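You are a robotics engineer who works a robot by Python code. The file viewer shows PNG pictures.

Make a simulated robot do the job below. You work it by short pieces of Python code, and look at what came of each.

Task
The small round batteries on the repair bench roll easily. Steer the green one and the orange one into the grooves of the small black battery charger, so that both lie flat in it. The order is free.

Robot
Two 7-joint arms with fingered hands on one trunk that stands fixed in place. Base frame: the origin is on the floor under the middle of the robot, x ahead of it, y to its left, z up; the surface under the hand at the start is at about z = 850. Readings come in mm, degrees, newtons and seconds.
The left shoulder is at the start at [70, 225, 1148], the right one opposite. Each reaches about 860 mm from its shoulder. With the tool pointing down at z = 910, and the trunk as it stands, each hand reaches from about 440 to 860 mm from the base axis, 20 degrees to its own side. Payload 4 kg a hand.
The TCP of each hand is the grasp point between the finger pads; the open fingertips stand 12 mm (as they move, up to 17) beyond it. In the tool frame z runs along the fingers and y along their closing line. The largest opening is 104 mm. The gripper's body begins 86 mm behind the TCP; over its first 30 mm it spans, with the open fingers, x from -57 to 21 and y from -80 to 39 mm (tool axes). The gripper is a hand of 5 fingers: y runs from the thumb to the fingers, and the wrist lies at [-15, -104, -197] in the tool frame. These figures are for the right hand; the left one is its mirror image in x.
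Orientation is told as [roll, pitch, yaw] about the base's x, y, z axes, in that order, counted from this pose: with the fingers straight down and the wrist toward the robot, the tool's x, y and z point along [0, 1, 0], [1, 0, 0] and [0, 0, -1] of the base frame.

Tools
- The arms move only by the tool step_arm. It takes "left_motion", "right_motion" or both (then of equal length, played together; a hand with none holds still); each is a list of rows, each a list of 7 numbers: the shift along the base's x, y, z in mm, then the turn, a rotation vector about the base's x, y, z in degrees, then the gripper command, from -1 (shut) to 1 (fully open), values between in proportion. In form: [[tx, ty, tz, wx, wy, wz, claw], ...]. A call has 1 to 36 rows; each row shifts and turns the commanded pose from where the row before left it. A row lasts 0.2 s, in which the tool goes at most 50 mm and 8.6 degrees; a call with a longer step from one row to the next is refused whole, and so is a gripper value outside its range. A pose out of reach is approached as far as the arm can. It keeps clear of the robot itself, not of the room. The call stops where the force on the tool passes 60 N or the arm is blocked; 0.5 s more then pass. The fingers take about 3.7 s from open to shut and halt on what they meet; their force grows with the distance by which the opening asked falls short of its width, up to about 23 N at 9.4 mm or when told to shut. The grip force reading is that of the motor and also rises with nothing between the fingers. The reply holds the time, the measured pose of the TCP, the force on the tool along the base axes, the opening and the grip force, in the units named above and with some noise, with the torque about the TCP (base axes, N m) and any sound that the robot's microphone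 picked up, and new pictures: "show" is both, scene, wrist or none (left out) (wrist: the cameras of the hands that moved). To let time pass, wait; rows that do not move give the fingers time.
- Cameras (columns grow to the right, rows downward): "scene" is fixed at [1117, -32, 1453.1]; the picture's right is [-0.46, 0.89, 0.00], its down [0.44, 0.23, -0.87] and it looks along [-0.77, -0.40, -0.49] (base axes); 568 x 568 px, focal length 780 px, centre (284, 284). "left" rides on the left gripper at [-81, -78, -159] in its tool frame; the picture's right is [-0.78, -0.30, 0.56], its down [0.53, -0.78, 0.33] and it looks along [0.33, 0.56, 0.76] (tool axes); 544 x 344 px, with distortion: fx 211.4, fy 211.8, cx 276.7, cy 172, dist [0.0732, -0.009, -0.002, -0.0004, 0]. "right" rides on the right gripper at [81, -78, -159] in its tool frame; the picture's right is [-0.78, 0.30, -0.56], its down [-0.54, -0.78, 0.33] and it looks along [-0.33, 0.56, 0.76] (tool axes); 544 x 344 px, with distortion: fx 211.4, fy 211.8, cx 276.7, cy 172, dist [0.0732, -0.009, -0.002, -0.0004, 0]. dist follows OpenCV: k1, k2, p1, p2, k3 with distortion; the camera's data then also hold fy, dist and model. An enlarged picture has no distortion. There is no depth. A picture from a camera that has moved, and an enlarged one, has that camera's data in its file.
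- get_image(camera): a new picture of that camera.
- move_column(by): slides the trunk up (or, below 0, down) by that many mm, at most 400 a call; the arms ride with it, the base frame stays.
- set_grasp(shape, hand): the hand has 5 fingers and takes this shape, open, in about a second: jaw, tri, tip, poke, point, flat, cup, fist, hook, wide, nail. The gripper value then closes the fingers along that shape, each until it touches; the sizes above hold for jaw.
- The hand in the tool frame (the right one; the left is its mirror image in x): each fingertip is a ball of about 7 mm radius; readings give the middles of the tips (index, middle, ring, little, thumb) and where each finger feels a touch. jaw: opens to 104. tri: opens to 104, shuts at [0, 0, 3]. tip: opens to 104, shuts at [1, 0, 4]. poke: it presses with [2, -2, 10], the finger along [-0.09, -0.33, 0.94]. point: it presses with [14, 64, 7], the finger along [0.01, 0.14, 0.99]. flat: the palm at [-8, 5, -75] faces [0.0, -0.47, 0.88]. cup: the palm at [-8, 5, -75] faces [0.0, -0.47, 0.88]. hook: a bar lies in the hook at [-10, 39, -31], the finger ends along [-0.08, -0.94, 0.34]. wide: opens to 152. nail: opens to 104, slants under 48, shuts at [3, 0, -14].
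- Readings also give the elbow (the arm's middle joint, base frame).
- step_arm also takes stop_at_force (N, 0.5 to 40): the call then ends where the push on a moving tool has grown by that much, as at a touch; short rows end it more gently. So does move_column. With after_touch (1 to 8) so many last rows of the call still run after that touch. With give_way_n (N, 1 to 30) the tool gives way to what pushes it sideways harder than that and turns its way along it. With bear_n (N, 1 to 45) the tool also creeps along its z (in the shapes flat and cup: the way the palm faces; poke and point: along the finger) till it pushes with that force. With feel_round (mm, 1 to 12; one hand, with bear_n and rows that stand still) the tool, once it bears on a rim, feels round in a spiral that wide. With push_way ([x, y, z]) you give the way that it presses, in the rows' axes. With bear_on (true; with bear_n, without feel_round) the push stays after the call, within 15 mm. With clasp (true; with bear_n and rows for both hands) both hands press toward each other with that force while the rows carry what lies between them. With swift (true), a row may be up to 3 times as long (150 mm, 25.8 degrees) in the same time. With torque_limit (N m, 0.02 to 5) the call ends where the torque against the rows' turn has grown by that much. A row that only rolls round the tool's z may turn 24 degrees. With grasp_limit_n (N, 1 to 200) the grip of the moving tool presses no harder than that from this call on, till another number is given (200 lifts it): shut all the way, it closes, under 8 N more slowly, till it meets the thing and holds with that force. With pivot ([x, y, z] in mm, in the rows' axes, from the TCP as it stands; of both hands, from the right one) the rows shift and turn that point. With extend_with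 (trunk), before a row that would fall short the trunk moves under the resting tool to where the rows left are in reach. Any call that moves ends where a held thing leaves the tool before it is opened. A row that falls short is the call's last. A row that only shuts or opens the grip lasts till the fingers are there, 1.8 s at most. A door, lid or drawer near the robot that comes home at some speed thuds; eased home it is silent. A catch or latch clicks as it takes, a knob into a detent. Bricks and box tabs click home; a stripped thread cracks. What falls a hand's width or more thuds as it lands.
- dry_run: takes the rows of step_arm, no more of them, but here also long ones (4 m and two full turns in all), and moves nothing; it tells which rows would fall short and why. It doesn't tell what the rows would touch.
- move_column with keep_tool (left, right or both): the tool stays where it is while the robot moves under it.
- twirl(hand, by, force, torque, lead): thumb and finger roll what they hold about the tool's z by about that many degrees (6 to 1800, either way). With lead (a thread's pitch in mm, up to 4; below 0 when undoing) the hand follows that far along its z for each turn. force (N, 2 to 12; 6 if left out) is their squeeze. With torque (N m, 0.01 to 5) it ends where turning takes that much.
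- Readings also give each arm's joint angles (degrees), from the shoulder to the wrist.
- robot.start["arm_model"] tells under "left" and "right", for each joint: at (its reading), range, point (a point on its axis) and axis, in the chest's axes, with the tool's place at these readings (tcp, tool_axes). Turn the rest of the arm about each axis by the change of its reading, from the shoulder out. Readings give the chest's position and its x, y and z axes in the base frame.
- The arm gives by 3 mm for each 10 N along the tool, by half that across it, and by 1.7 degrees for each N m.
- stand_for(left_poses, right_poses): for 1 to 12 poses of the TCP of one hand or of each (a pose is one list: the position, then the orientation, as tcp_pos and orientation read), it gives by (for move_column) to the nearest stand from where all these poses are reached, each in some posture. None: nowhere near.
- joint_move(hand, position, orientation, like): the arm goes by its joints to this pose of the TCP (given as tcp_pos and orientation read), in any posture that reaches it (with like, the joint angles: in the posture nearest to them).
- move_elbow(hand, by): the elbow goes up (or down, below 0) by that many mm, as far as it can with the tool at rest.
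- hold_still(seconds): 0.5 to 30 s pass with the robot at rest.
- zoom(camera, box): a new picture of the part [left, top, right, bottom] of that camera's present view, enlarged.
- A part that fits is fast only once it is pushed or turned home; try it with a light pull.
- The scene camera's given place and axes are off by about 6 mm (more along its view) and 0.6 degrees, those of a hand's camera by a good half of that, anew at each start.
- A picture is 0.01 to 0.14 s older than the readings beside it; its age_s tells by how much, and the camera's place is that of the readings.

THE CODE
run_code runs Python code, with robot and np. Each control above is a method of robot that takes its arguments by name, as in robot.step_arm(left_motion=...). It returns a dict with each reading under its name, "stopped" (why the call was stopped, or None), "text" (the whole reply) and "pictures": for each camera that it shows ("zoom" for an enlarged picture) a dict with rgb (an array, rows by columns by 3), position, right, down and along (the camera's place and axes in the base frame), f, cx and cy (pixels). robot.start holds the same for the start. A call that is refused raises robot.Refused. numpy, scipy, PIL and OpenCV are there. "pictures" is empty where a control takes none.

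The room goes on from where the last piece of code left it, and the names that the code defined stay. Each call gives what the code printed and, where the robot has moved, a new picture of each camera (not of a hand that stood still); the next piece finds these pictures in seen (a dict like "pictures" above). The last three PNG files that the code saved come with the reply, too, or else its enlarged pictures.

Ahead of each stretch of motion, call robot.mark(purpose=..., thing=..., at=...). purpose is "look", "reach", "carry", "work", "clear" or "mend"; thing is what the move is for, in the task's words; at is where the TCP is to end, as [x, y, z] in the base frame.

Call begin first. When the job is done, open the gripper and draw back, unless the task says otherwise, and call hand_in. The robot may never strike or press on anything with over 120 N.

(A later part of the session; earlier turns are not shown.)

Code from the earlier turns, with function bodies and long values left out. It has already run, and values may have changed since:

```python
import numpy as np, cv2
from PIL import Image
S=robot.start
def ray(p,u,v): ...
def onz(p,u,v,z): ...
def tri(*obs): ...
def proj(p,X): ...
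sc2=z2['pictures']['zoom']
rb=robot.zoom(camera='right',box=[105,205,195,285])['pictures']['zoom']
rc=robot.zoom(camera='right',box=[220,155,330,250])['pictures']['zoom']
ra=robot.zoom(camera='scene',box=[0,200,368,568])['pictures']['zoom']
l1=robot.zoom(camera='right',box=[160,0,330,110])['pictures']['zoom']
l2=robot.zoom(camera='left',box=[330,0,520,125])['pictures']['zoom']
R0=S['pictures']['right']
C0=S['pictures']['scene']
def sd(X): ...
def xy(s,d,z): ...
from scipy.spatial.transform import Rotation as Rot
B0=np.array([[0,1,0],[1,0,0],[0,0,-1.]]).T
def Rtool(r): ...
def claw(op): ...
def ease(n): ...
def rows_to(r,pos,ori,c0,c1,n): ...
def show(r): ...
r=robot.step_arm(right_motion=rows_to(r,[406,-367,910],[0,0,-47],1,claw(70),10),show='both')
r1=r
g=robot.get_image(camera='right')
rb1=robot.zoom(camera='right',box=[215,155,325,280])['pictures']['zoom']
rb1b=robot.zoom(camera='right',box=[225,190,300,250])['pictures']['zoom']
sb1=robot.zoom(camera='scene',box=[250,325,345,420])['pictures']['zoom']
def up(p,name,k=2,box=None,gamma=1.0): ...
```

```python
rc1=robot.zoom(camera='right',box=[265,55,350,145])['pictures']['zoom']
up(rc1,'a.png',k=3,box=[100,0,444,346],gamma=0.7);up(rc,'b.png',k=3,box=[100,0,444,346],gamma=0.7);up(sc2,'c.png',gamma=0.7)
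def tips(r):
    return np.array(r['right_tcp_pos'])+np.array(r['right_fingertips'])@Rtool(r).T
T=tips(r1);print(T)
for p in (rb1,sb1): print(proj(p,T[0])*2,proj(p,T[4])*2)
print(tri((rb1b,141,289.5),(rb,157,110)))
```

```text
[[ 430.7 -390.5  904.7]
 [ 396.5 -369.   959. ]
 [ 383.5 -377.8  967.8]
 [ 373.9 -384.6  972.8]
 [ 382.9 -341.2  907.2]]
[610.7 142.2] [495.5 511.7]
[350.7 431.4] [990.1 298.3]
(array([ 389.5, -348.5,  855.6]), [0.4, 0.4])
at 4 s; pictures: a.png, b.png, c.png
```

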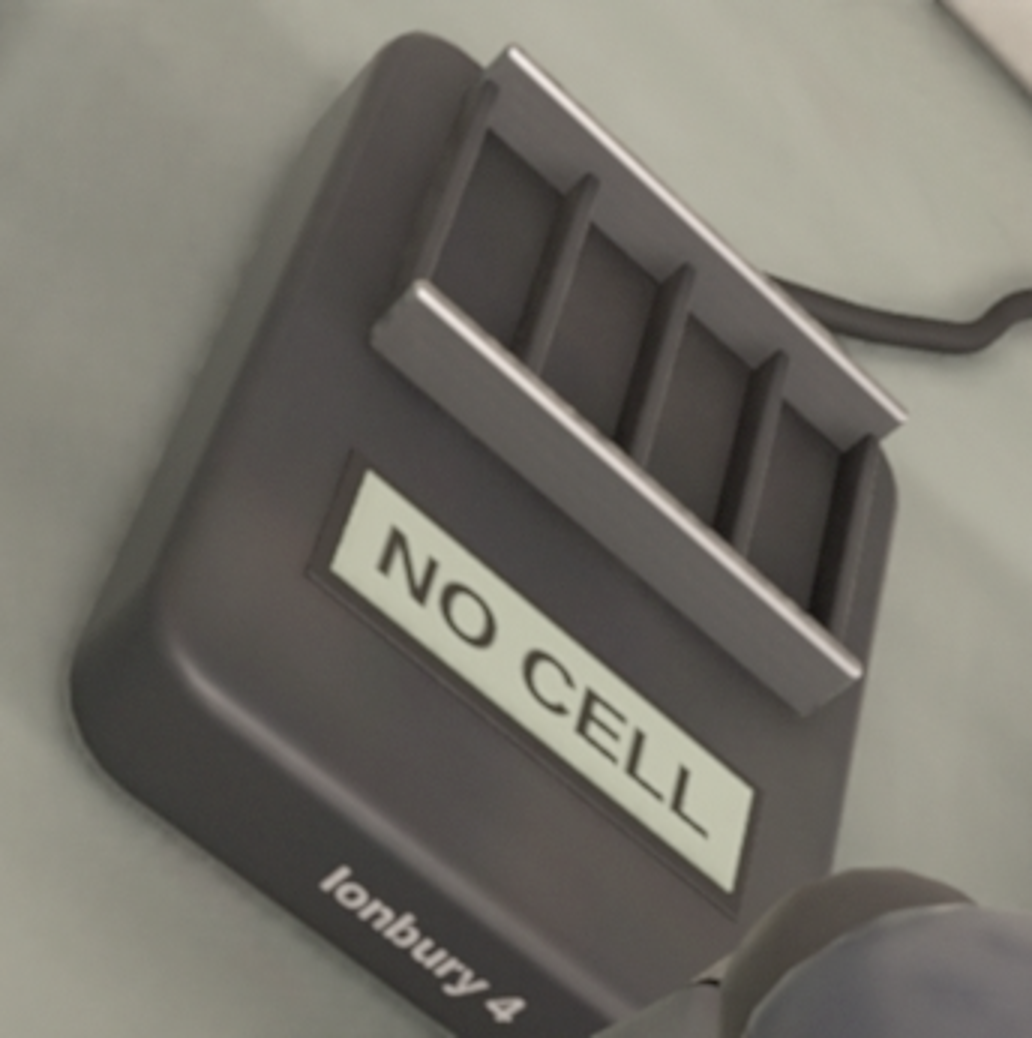

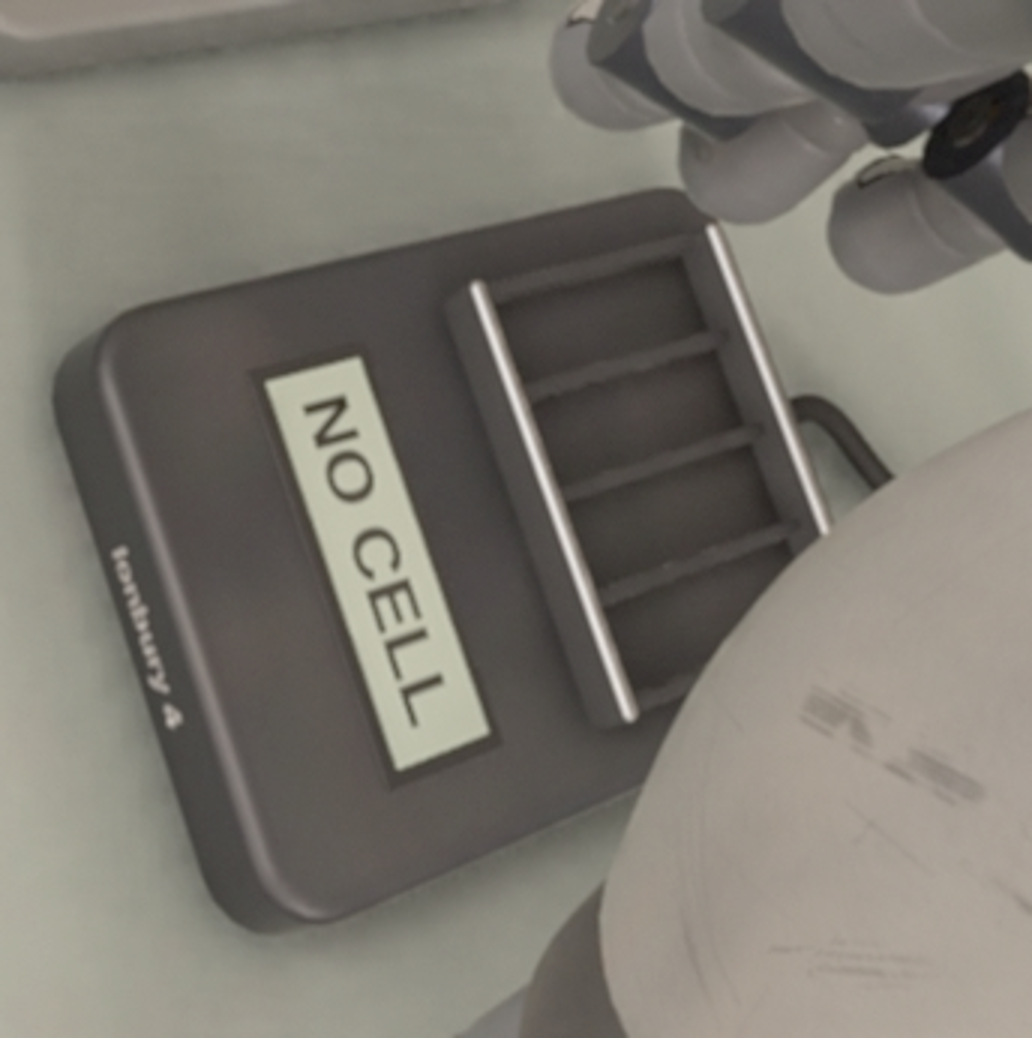

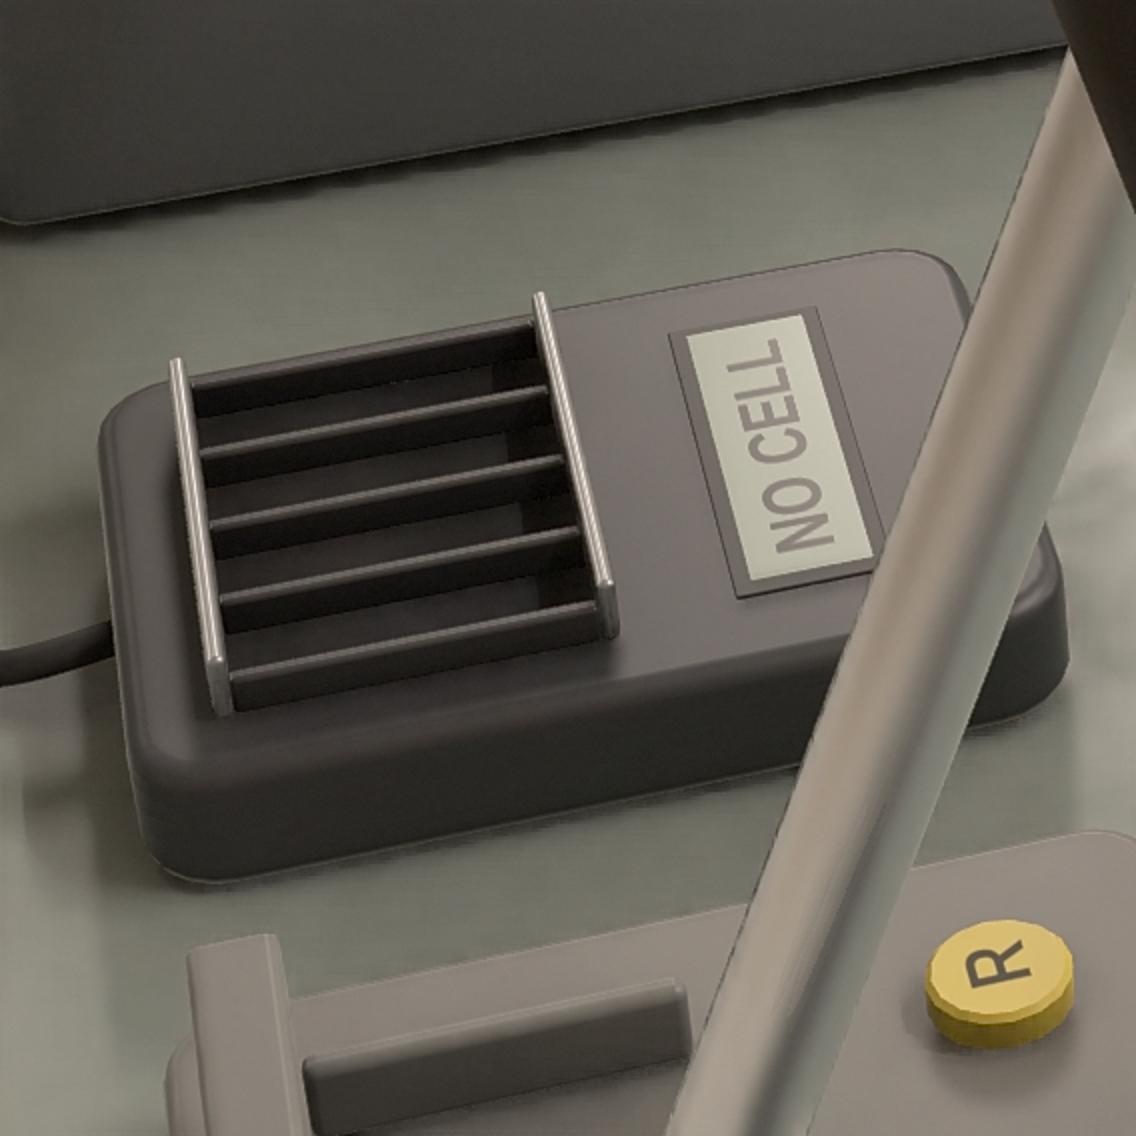

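```python
from scipy.optimize import least_squares
def c3(u,v): return (100+u/3,v/3)
def c2(u,v): return (u/2,v/2)
# (name, picture, camera kind, view id, uv, sigma px)
OBS=[]
def add(n,p,view,uv,s=1.0): OBS.append((n,p,view,np.array(uv,float),s))
for n,a,b,c in [('D1',(368,468),(361,356),(750,580)),('D2',(329,569),(264,381),(873,557)),('D3',(754,792),(492,733),(685,334)),('D4',(733,895),(397,772),(802,315)),
  ('P1',(421,286),(476,286),(604,582)),('P2',(856,670),(629,716),(539,296)),('P3',(514,50),(712,229),(217,659)),('P4',(902,417),None,(177,362))]:
    s=0.6 if n[0]=='D' else 1.0
    add(n,rc1,1,c3(*a),s)
    if b: add(n,rc,0,c3(*b),s)
    add(n,sc2,'s',c2(*c),s)
add('Gb',rb1b,1,(141,289.5),1.5);add('Gb',rb,0,(157,110),1.5);add('Gb',sb1,'s',c2(801,848),3)
add('Gf',rb1b,1,c2(454,103),2.5);add('Gf',rb,0,(328,67),1.5);add('Gf',sb1,'s',c2(353,935),2)
add('Of',rb1b,1,c2(659,218),2.5);add('Of',rb,0,(346,134),1.5);add('Of',sb1,'s',c2(280,796),2)
add('Ob',rb,0,(175,188),1.5);add('Ob',sb1,'s',c2(720,711),3)
KNOWN={'i1':tips(r1)[0],'t1':tips(r1)[4],'i0':tips(S)[0],'m0':tips(S)[1],'r0':tips(S)[2]}
add('i1',rb1,1,c2(606,146),1.5);add('i1',sb1,'s',c2(272,570),3);add('t1',sb1,'s',c2(908,450),3);add('t1',rb1,1,c2(483,515),3)
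add('i0',rc,0,c3(622,62),2);add('m0',rc,0,c3(748,154),2);add('r0',rc,0,c3(895,228),2)
def corr(p,e):
    M=np.array([p['right'],p['down'],p['along']]).T
    q=dict(p); q['position']=p['position']+M@e[:3]
    M2=M@Rot.from_rotvec(e[3:],degrees=True).as_matrix()
    q['right'],q['down'],q['along']=M2.T; return q
def BA():
    global ES,EH,EV,PT
    names=sorted({o[0] for o in OBS}); views=sorted({o[2] for o in OBS if o[2]!='s'})
    X0=[]
    for n in names:
        ob=[(o[1],*o[3]) for o in OBS if o[0]==n]
        X0.append(KNOWN[n] if n in KNOWN else tri(*ob)[0])
    nv=len(views)
    def un(x): return x[:6],x[6:12],dict(zip(views,x[12:12+6*nv].reshape(-1,6))),dict(zip(names,x[12+6*nv:].reshape(-1,3)))
    def res(x):
        es,eh,ev,P=un(x);o=[es/np.array([5,5,9,.6,.6,.6]),eh/np.array([3,3,4,.35,.35,.35])]
        for v in views:o.append(ev[v]/np.array([.5,.5,.5,.08,.08,.08]))
        for n in KNOWN:
            if n in P:o.append((P[n]-KNOWN[n])/0.7)
        for n,p,v,uv,s in OBS:
            o.append((proj(corr(p,es if v=='s' else eh+ev[v]),P[n])-uv)/s)
        return np.concatenate(o)
    f=least_squares(res,np.concatenate([np.zeros(12+6*nv),np.ravel(X0)]),loss='soft_l1')
    ES,EH,EV,PT=un(f.x)
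    sg=np.sqrt(np.diag(np.linalg.inv(f.jac.T@f.jac)));SG=un(sg)[3]
    with np.printoptions(precision=2):
        print('cost',f.cost,len(f.fun),'scene',ES,'hand',EH,EV)
    for n in names: print(n,PT[n],'sd',sd(PT[n]),'+-',SG[n], PT[n]-KNOWN[n] if n in KNOWN else '')
BA()
```

```text
cost 10.425989596665529 121 scene [ 1.47 -0.11  3.36  0.87  0.41  0.09] hand [ 2.9  -1.04 -0.3  -0.03 -0.17  0.13] {0: array([ 0.35, -0.12, -0.25,  0.02,  0.03,  0.  ]), 1: array([-0.25,  0.09,  0.25, -0.02, -0.04,  0.  ])}
D1 [ 549.5 -501.1  876.3] sd [ 34.2 742.9 876.3] +- [0.9 1.1 1.5] 
D2 [ 535.2 -486.7  875.9] sd [ 34.3 722.6 875.9] +- [0.8 1.  1.5] 
D3 [ 499.3 -551.2  876.1] sd [-36.6 742.8 876.1] +- [0.9 1.4 1.6] 
D4 [ 485.  -536.8  875.7] sd [-36.6 722.5 875.7] +- [0.9 1.3 1.6] 
Gb [ 390.2 -349.2  858.6] sd [ 29.  522.9 858.6] +- [0.8 0.8 1.3] 
Gf [ 424.5 -384.6  857.7] sd [ 28.2 572.1 857.7] +- [0.8 0.9 1.3] 
Ob [ 372.6 -366.7  858.5] sd [  4.2 522.7 858.5] +- [0.9 0.8 1.3] 
Of [ 406.9 -402.1  858. ] sd [  3.4 572.  858. ] +- [0.8 0.8 1.2] 
P1 [ 570.  -513.6  885.9] sd [ 39.9 766.2 885.9] +- [1.  1.2 1.6] 
P2 [ 511.7 -571.8  885.4] sd [-42.5 766.1 885.4] +- [1.  1.5 1.7] 
P3 [ 612.4 -556.9  885.4] sd [ 39.3 826.8 885.4] +- [1.3 1.5 1.9] 
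P4 [ 554.5 -615.   885. ] sd [-42.8 827.  885. ] +- [1.3 1.9 2. ] 
i0 [ 486.6 -445.1 1061.6] sd [  29.4  658.8 1061.6] +- [0.6 0.6 0.7] [-0.2  0.1 -0.2]
i1 [ 430.4 -390.7  905.4] sd [ 28.1 580.6 905.4] +- [0.6 0.6 0.9] [-0.3 -0.2  0.7]
m0 [ 487.1 -462.1 1060.4] sd [  17.7  671.2 1060.4] +- [0.6 0.6 0.6] [0.2 0.1 0.1]
r0 [ 487.6 -478.9 1064.3] sd [   6.1  683.5 1064.3] +- [0.6 0.6 0.7] [-0.1  0.3 -0.2]
t1 [ 383.2 -341.3  906.9] sd [ 29.6 512.3 906.9] +- [0.6 0.6 0.7] [ 0.2 -0.2 -0.3]
at 4 s; pictures: none, as the robot has not moved
```

```python
tg=xy(28.0,547.0,864.3)
robot.mark(purpose='reach',thing='green battery',at=[float(v) for v in tg])
r=robot.step_arm(right_motion=rows_to(r,tg,[0,-2,-46],0.5,0.5,8),stop_at_force=4); show(r)
r2=r
print([sd(t) for t in tips(r)[[0,4]]])
rb2=robot.zoom(camera='right',box=[230,155,340,280])['pictures']['zoom']
sb2=robot.zoom(camera='scene',box=[250,345,345,440])['pictures']['zoom']
up(rb2,'a.png');up(sb2,'b.png')
```

```text
time_s: 6.1
right_tcp_pos: [404.9, -369.3, 864.2]
right_orientation: [-0.1, -2.2, -46.0]
right_wrist_force: [0.2, 0.4, 0.0]
right_torque: [0.02, -0.02, 0.05]
right_opening: 81.6
right_grip_force: 0.1
right_shape: tip
right_fingertips: [[0.4, 45.7, 5.0], [-9.1, -4.0, -46.9], [-25.7, -7.5, -55.4], [-36.0, -7.4, -62.1], [-0.5, -47.0, 2.8]]
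right_joint angles: [-45.7, 117.3, 15.6, 136.9, 40.6, -74.2, 128.6]
right_elbow: [194.6, -514.1, 1242.2]
right joints allow a turn about the tool's z of: [60.0, -360.0]
chest position: [-0.5, 0.1, 1147.0]
[array([ 24.8, 593.3, 861. ]), array([ 25.5, 500.6, 859.6])]
at 6 s; pictures: scene, right, a.png, b.png
```

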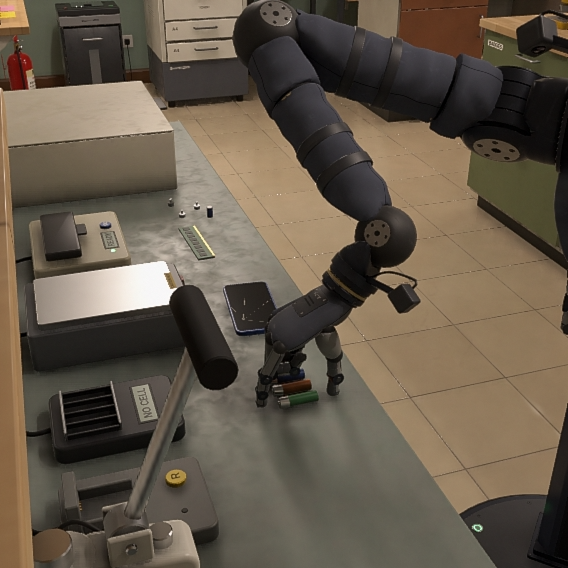

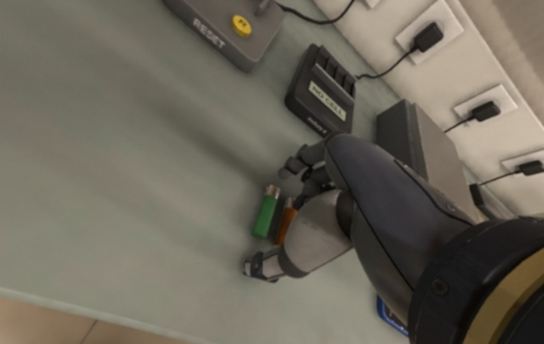

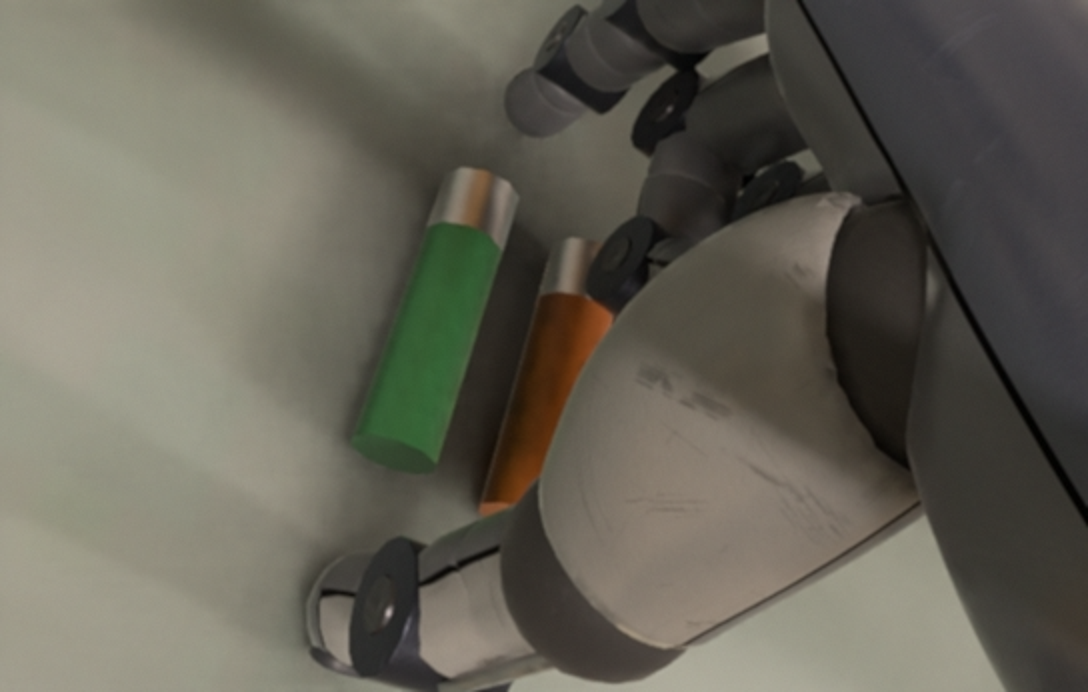

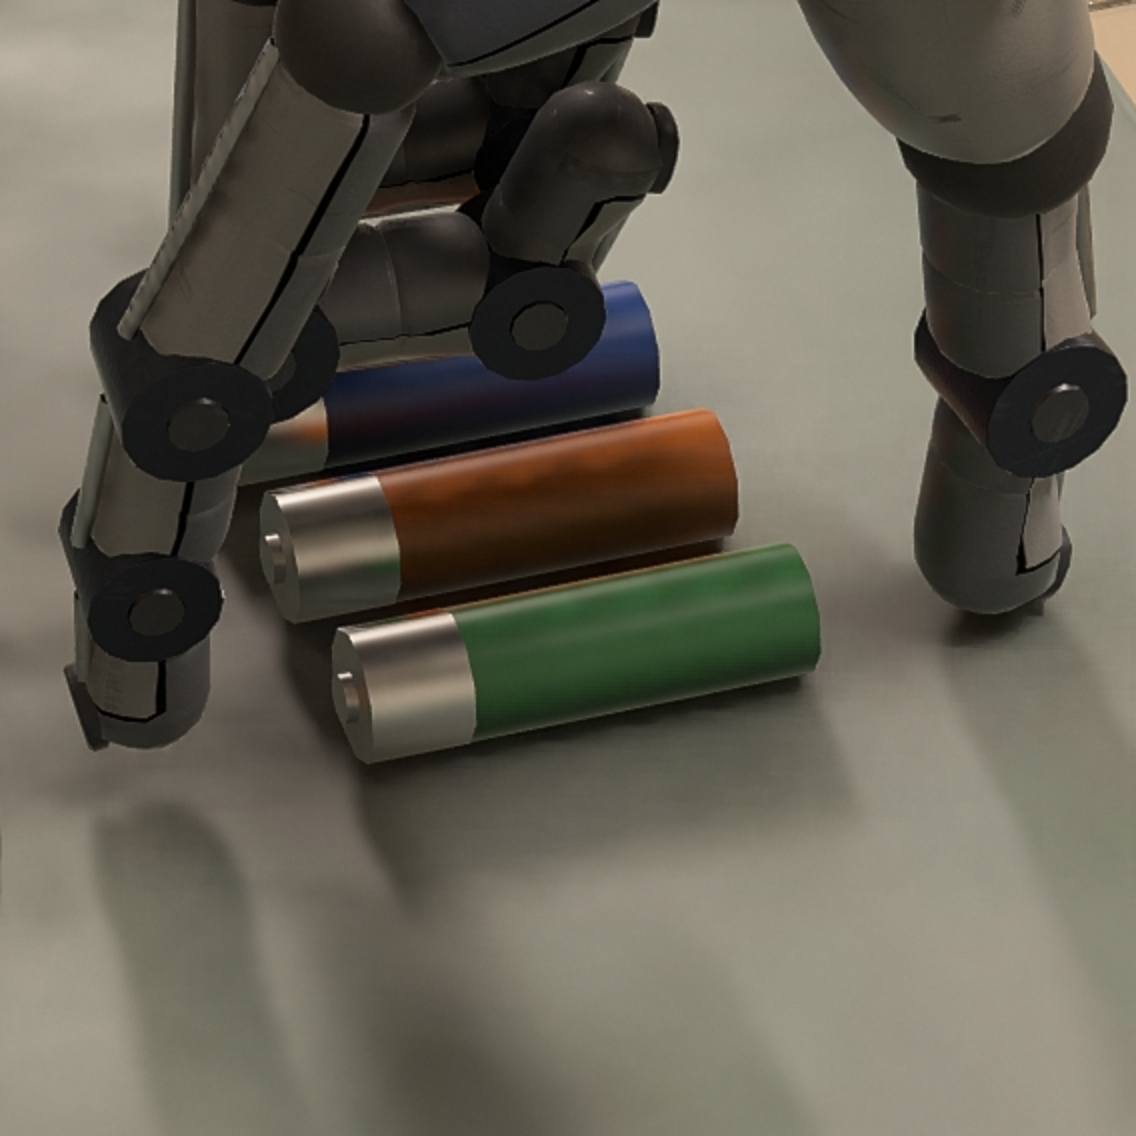

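```python
add('Gb',rb2,2,c2(395,452),1);add('Gf',rb2,2,c2(481,190),1.5)
KNOWN['i2']=tips(r2)[0];KNOWN['t2']=tips(r2)[4]
add('i2',rb2,2,c2(539,102),1.5);add('i2',sb2,'s',c2(146,684),3);add('t2',sb2,'s',c2(985,543),3);add('t2',rb2,2,c2(366,608),3)
BA()
g=robot.get_image(camera='right');print(g['pictures']['right']['position'],rb2['position'],seen['right']['position'],g.keys())
```

```text
cost 11.898997293857525 145 scene [1.69 0.05 2.77 0.88 0.4  0.09] hand [ 2.64 -0.56 -0.46  0.03 -0.15  0.11] {0: array([ 0.44, -0.24, -0.26,  0.03,  0.04,  0.01]), 1: array([-0.12, -0.08,  0.47, -0.  , -0.04, -0.  ]), 2: array([-0.17,  0.34, -0.12, -0.03, -0.01,  0.  ])}
D1 [ 549.7 -501.1  876.3] sd [ 34.3 743.  876.3] +- [0.8 1.  1.2] 
D2 [ 535.4 -486.8  875.9] sd [ 34.4 722.7 875.9] +- [0.7 0.9 1.1] 
D3 [ 499.5 -551.2  876.2] sd [-36.5 743.  876.2] +- [0.9 1.2 1.3] 
D4 [ 485.2 -536.8  875.8] sd [-36.5 722.6 875.8] +- [0.8 1.1 1.2] 
Gb [ 390.3 -349.3  858.7] sd [ 29.  522.9 858.7] +- [0.6 0.6 1. ] 
Gf [ 424.6 -384.6  857.7] sd [ 28.3 572.2 857.7] +- [0.6 0.7 0.9] 
Ob [ 372.6 -366.8  858.4] sd [  4.1 522.8 858.4] +- [0.7 0.7 1.1] 
Of [ 406.9 -402.1  858. ] sd [  3.4 572.1 858. ] +- [0.6 0.7 0.9] 
P1 [ 570.2 -513.6  886. ] sd [ 40.  766.4 886. ] +- [0.9 1.1 1.3] 
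P2 [ 511.9 -571.8  885.5] sd [-42.4 766.3 885.5] +- [1.  1.3 1.4] 
P3 [ 612.6 -556.8  885.5] sd [ 39.5 827.  885.5] +- [1.1 1.4 1.5] 
P4 [ 554.8 -615.   885.2] sd [-42.6 827.1 885.2] +- [1.2 1.6 1.6] 
i0 [ 486.6 -445.1 1061.6] sd [  29.3  658.8 1061.6] +- [0.6 0.6 0.7] [-0.2  0.1 -0.2]
i1 [ 430.4 -390.7  905.3] sd [ 28.1 580.6 905.3] +- [0.5 0.6 0.7] [-0.3 -0.2  0.7]
i2 [ 436.7 -402.1  861.3] sd [ 24.5 593.1 861.3] +- [0.5 0.5 0.6] [-0.3 -0.1  0.3]
m0 [ 487.1 -462.1 1060.4] sd [  17.7  671.2 1060.4] +- [0.6 0.6 0.6] [0.2 0.1 0.1]
r0 [ 487.6 -479.  1064.3] sd [   6.1  683.5 1064.3] +- [0.6 0.6 0.7] [-0.1  0.2 -0.2]
t1 [ 383.2 -341.3  906.9] sd [ 29.6 512.3 906.9] +- [0.6 0.6 0.7] [ 0.2 -0.2 -0.3]
t2 [ 372.3 -336.   859.4] sd [ 25.7 500.9 859.4] +- [0.6 0.5 0.6] [ 0.4 -0.  -0.2]
[ 404.7 -252.1 1018.1] [ 404.7 -252.1 1018.1] [ 404.7 -252.1 1018.1] dict_keys(['stopped', 'text', 'taken', 'pictures'])
at 6 s; pictures: none, as the robot has not moved
```

```python
robot.mark(purpose='reach',thing='green battery',at=[float(v) for v in xy(28.4,547.6,864.2)])
def row(ds,dd,dz,c,w=(0,0,0)): return [*map(float,xy(ds,dd,dz)),*map(float,w),float(c)]
r=robot.step_arm(right_motion=[row(1.7,0.1,0,claw(60)),row(1.6,0.1,0,claw(60)),row(0,0,0,claw(60))]); show(r)
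T=[sd(t) for t in tips(r)[[0,4]]];print(T)
if abs((T[0][0]+T[1][0])/2-28.6)<1.3:
    r=robot.step_arm(right_motion=[row(0,0,0,-1)],grasp_limit_n=8); show(r)
    print([sd(t) for t in tips(r)[[0,4]]])
r3=r
rb3=robot.zoom(camera='right',box=[230,155,340,280])['pictures']['zoom']
sb3=robot.zoom(camera='scene',box=[250,345,345,440])['pictures']['zoom']
up(rb3,'a.png');up(sb3,'b.png')
```

```text
time_s: 7.2
right_tcp_pos: [408.5, -366.9, 864.7]
right_orientation: [-0.1, -2.3, -46.0]
right_wrist_force: [0.0, 0.2, -0.6]
right_torque: [-0.01, -0.01, 0.0]
right_opening: 53.9
right_grip_force: 0.0
right_shape: tip
right_fingertips: [[0.8, 34.3, 4.5], [-8.8, -4.6, -47.5], [-25.0, -6.8, -56.2], [-36.0, -7.4, -62.1], [0.4, -31.9, 2.5]]
right_joint angles: [-46.6, 118.4, 16.7, 136.6, 41.2, -74.2, 129.3]
right_elbow: [200.1, -513.7, 1246.2]
right joints allow a turn about the tool's z of: [60.0, -360.0]
chest position: [-0.5, 0.1, 1147.0]
[array([ 29.6, 582.8, 861.6]), array([ 30.4, 516.5, 860.9])]
at 7 s; pictures: scene, right, a.png, b.png
```

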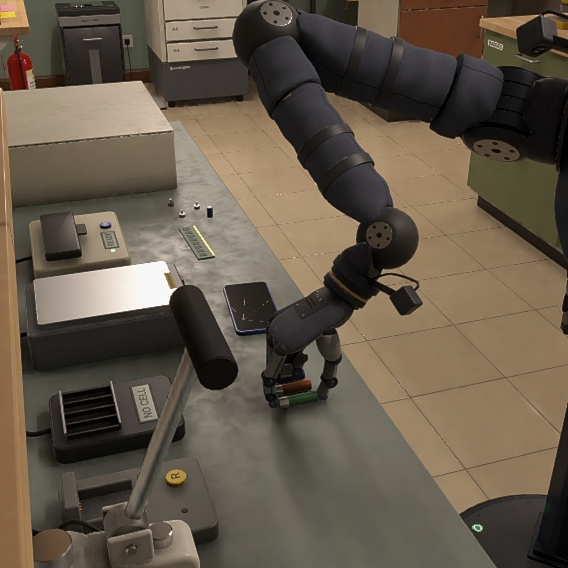

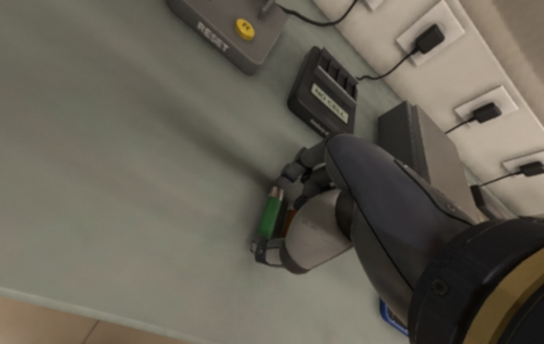

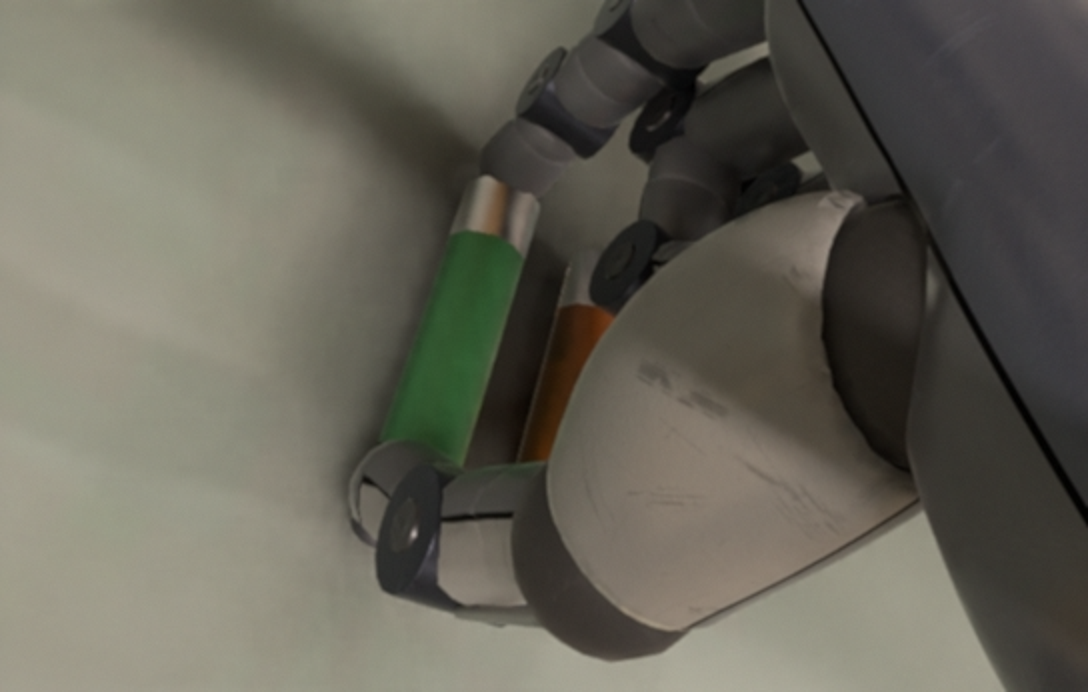

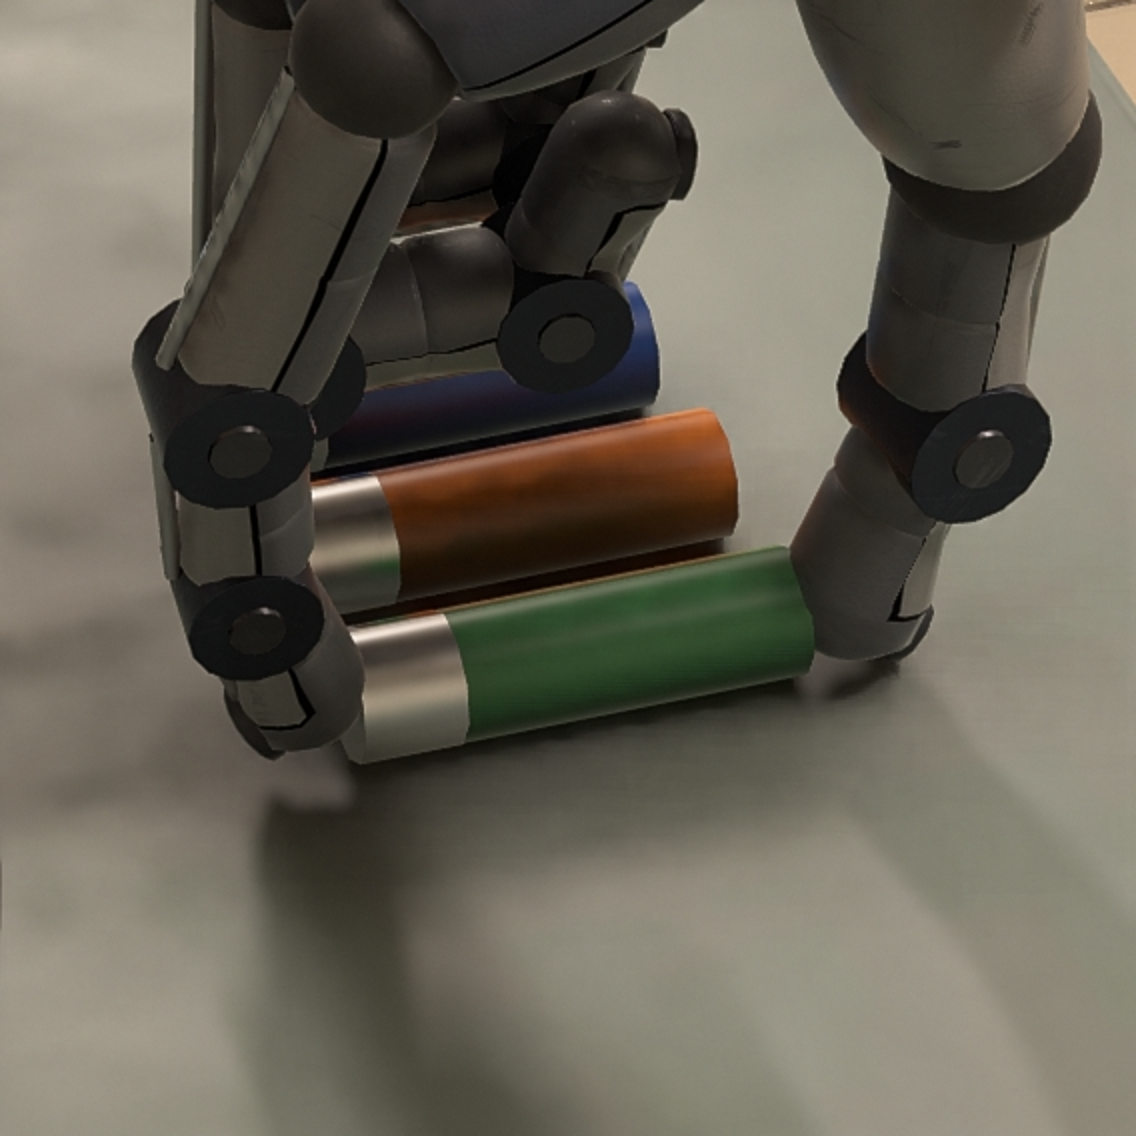

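```python
r=robot.step_arm(right_motion=[row(0,0,0,-1)],grasp_limit_n=6); show(r)
print([sd(t) for t in tips(r)[[0,4]]])
r3=r
rb3=robot.zoom(camera='right',box=[230,155,340,280])['pictures']['zoom']
sb3=robot.zoom(camera='scene',box=[250,345,345,440])['pictures']['zoom']
up(rb3,'a.png');up(sb3,'b.png')
```

```text
time_s: 8.6
right_tcp_pos: [408.5, -366.9, 864.7]
right_orientation: [-0.1, -2.2, -46.0]
right_wrist_force: [0.3, 0.0, -0.5]
right_mean force: [0.05, -0.31, -0.06]
right_torque: [0.0, 0.01, 0.01]
right_opening: 45.1
right_grip_force: 6.2
right_shape: tip
right_fingertips: [[0.0, 29.2, 3.6], [-8.4, -4.1, -50.8], [-25.3, -7.1, -58.9], [-35.9, -7.0, -65.9], [-0.4, -30.7, 2.9]]
right_touch: [[-0.1, 23.9, 3.8], -, -, -, [0.0, -24.9, 3.3]]
right_joint angles: [-46.6, 118.4, 16.7, 136.6, 41.2, -74.2, 129.3]
right_elbow: [200.1, -513.7, 1246.2]
right joints allow a turn about the tool's z of: [60.0, -360.0]
chest position: [-0.5, 0.1, 1147.0]
[array([ 28.9, 577.6, 862.2]), array([ 29.5, 517.7, 860.6])]
at 9 s; pictures: scene, right, a.png, b.png
```

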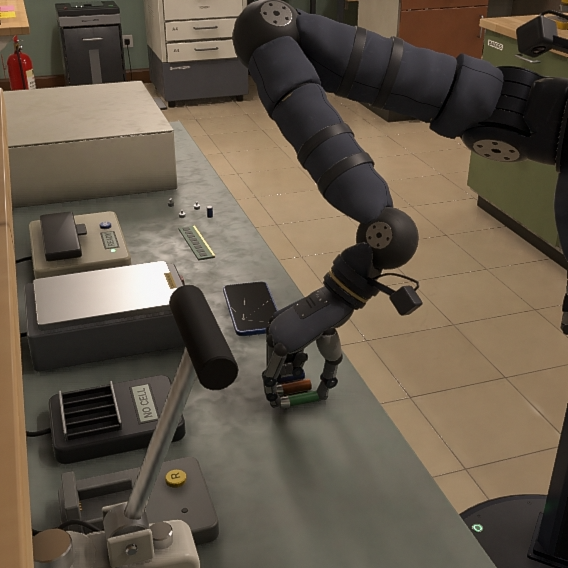

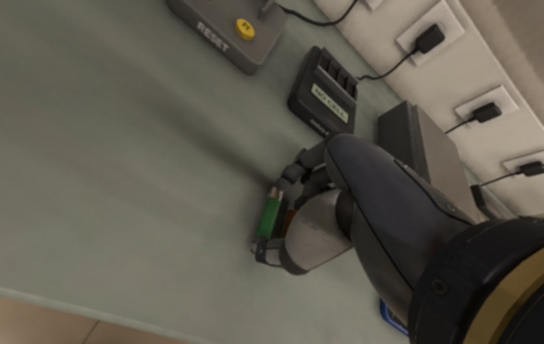

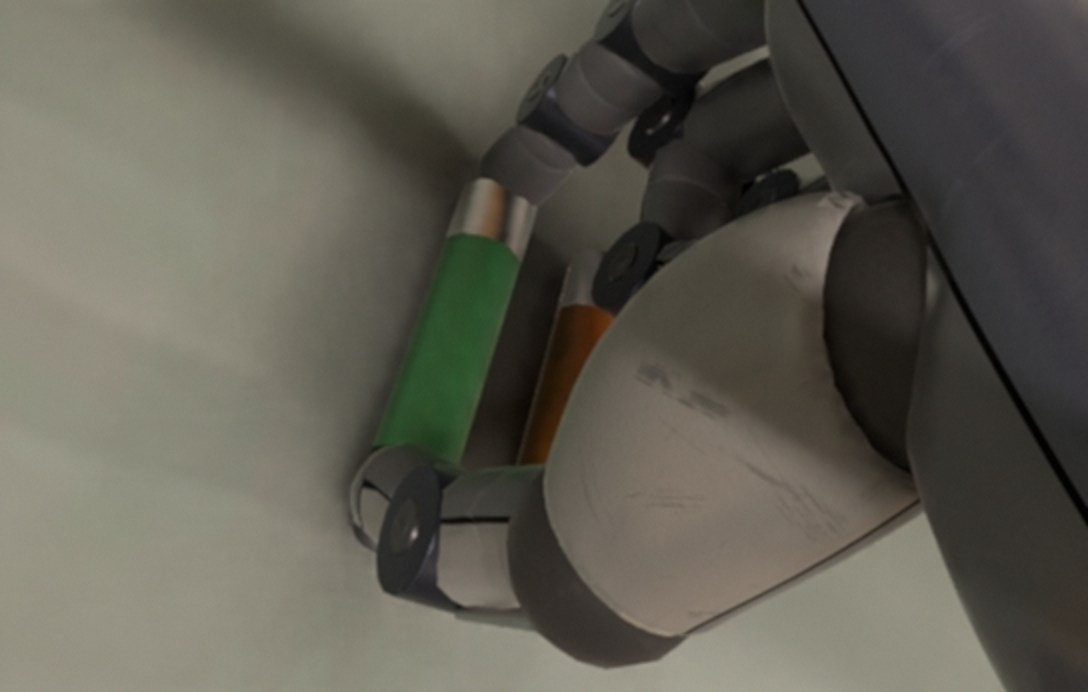

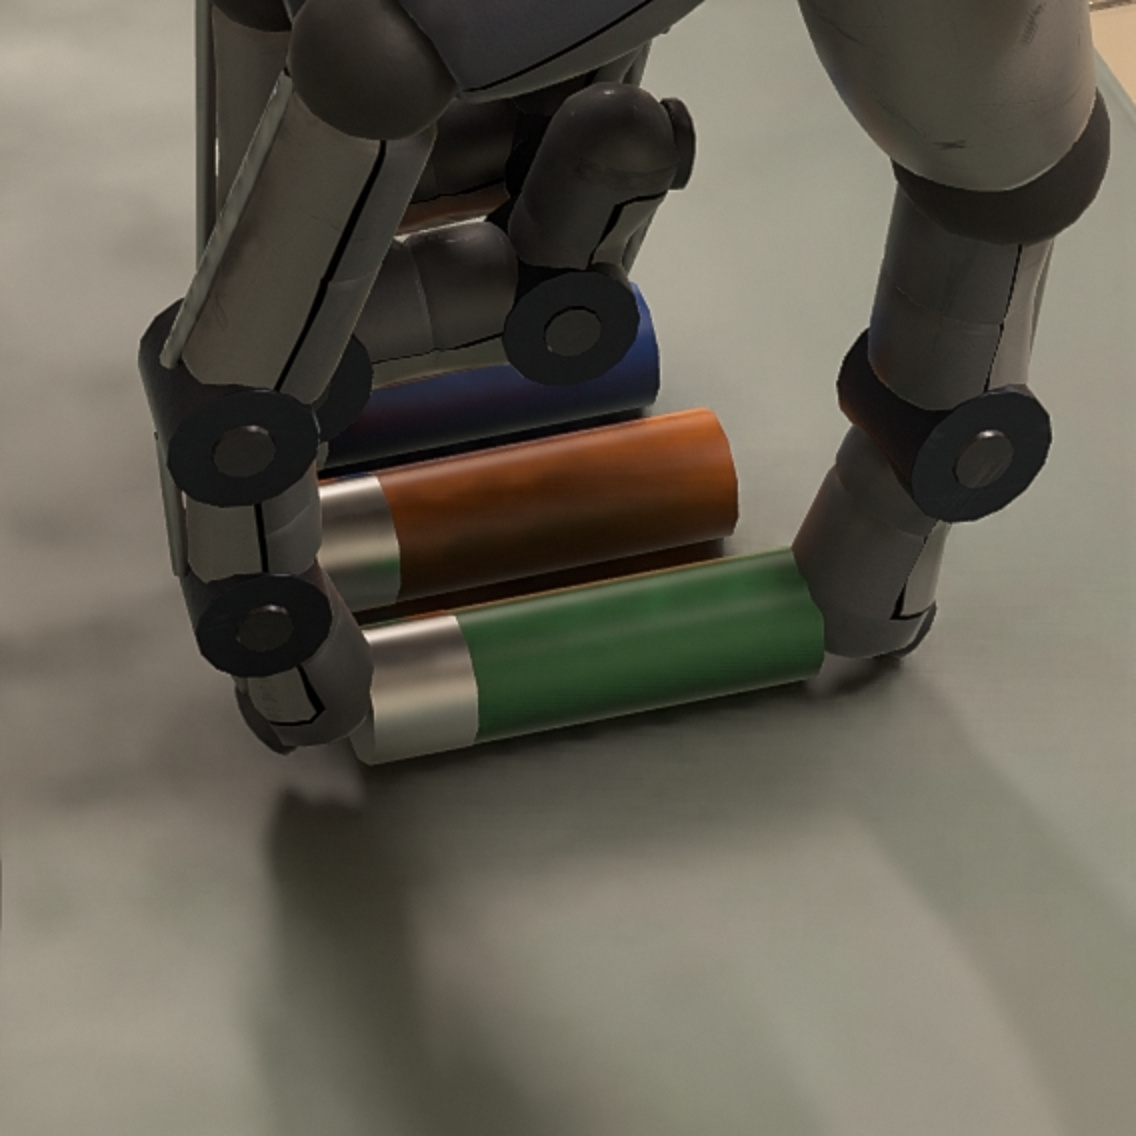

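```python
def arc(r,pos,ori,h0,h1,n,c):
    p0=np.array(r['right_tcp_pos']);p3=np.array(pos,float)
    p1=p0+[0,0,h0];p2=p3+[0,0,h1]
    t=ease(n)[:,None]
    P=(1-t)**3*p0+3*(1-t)**2*t*p1+3*(1-t)*t**2*p2+t**3*p3
    dw=(Rot.from_euler('xyz',ori,degrees=True)*Rot.from_euler('xyz',r['right_orientation'],degrees=True).inv()).as_rotvec(degrees=True)
    return [[*map(float,P[i+1]-P[i]),*map(float,dw*(t[i+1,0]-t[i,0])),float(c)] for i in range(n)]
tg=xy(-11.2,797.0,905)
robot.mark(purpose='carry',thing='green battery',at=[float(v) for v in xy(-11.2,797.0,896)])
rows=arc(r,tg,[0,-2.2,-45.2],85,50,20,-1)
print(np.array(rows)[:,:3])
r=robot.step_arm(right_motion=rows); show(r)
print(sd(r['right_tcp_pos']),[sd(t) for t in tips(r)[[0,4]]])
r4=r
rb4=robot.zoom(camera='right',box=[205,150,335,285])['pictures']['zoom']
sb4=robot.zoom(camera='scene',box=[40,350,135,445])['pictures']['zoom']
up(rb4,'a.png',gamma=0.7);up(sb4,'b.png',gamma=0.7)
```

```text
[[  0.   -0.    1.6]
 [  0.2  -0.3   4.5]
 [  1.   -1.4   7.1]
 [  2.5  -3.5   9. ]
 [  4.8  -6.6  10.1]
 [  7.6 -10.6  10.3]
 [ 10.7 -14.9   9.7]
 [ 13.6 -19.    8.3]
 [ 15.9 -22.1   6.3]
 [ 17.1 -23.8   3.9]
 [ 17.1 -23.8   1.4]
 [ 15.9 -22.1  -0.9]
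 [ 13.6 -19.   -2.9]
 [ 10.7 -14.9  -4.4]
 [  7.6 -10.6  -5.3]
 [  4.8  -6.6  -5.5]
 [  2.5  -3.5  -5.1]
 [  1.   -1.4  -4.1]
 [  0.2  -0.3  -2.7]
 [  0.   -0.   -0.9]]
time_s: 12.9
right_tcp_pos: [557.2, -569.7, 905.5]
right_orientation: [0.2, -2.3, -45.5]
right_wrist_force: [-0.7, 0.9, -1.0]
right_torque: [0.0, 0.03, -0.01]
right_opening: 44.4
right_grip_force: 5.6
right_shape: tip
right_fingertips: [[0.0, 29.2, 3.6], [-8.4, -2.5, -57.9], [-24.2, -4.7, -65.2], [-36.2, -4.9, -70.6], [-0.4, -30.7, 2.9]]
right_touch: [[-0.2, 23.7, 4.7], -, -, -, [0.1, -25.8, 3.3]]
right_joint angles: [-44.7, 117.0, 16.2, 88.8, 66.4, -44.1, 82.1]
right_elbow: [194.0, -513.5, 1243.1]
right joints allow a turn about the tool's z of: [80.0, -30.0]
chest position: [-0.4, 0.1, 1147.4]
[ -8.8 796.8 905.5] [array([ -9.1, 826.2, 903.1]), array([ -9. , 766.3, 901.4])]
at 13 s; pictures: scene, right, a.png, b.png
```

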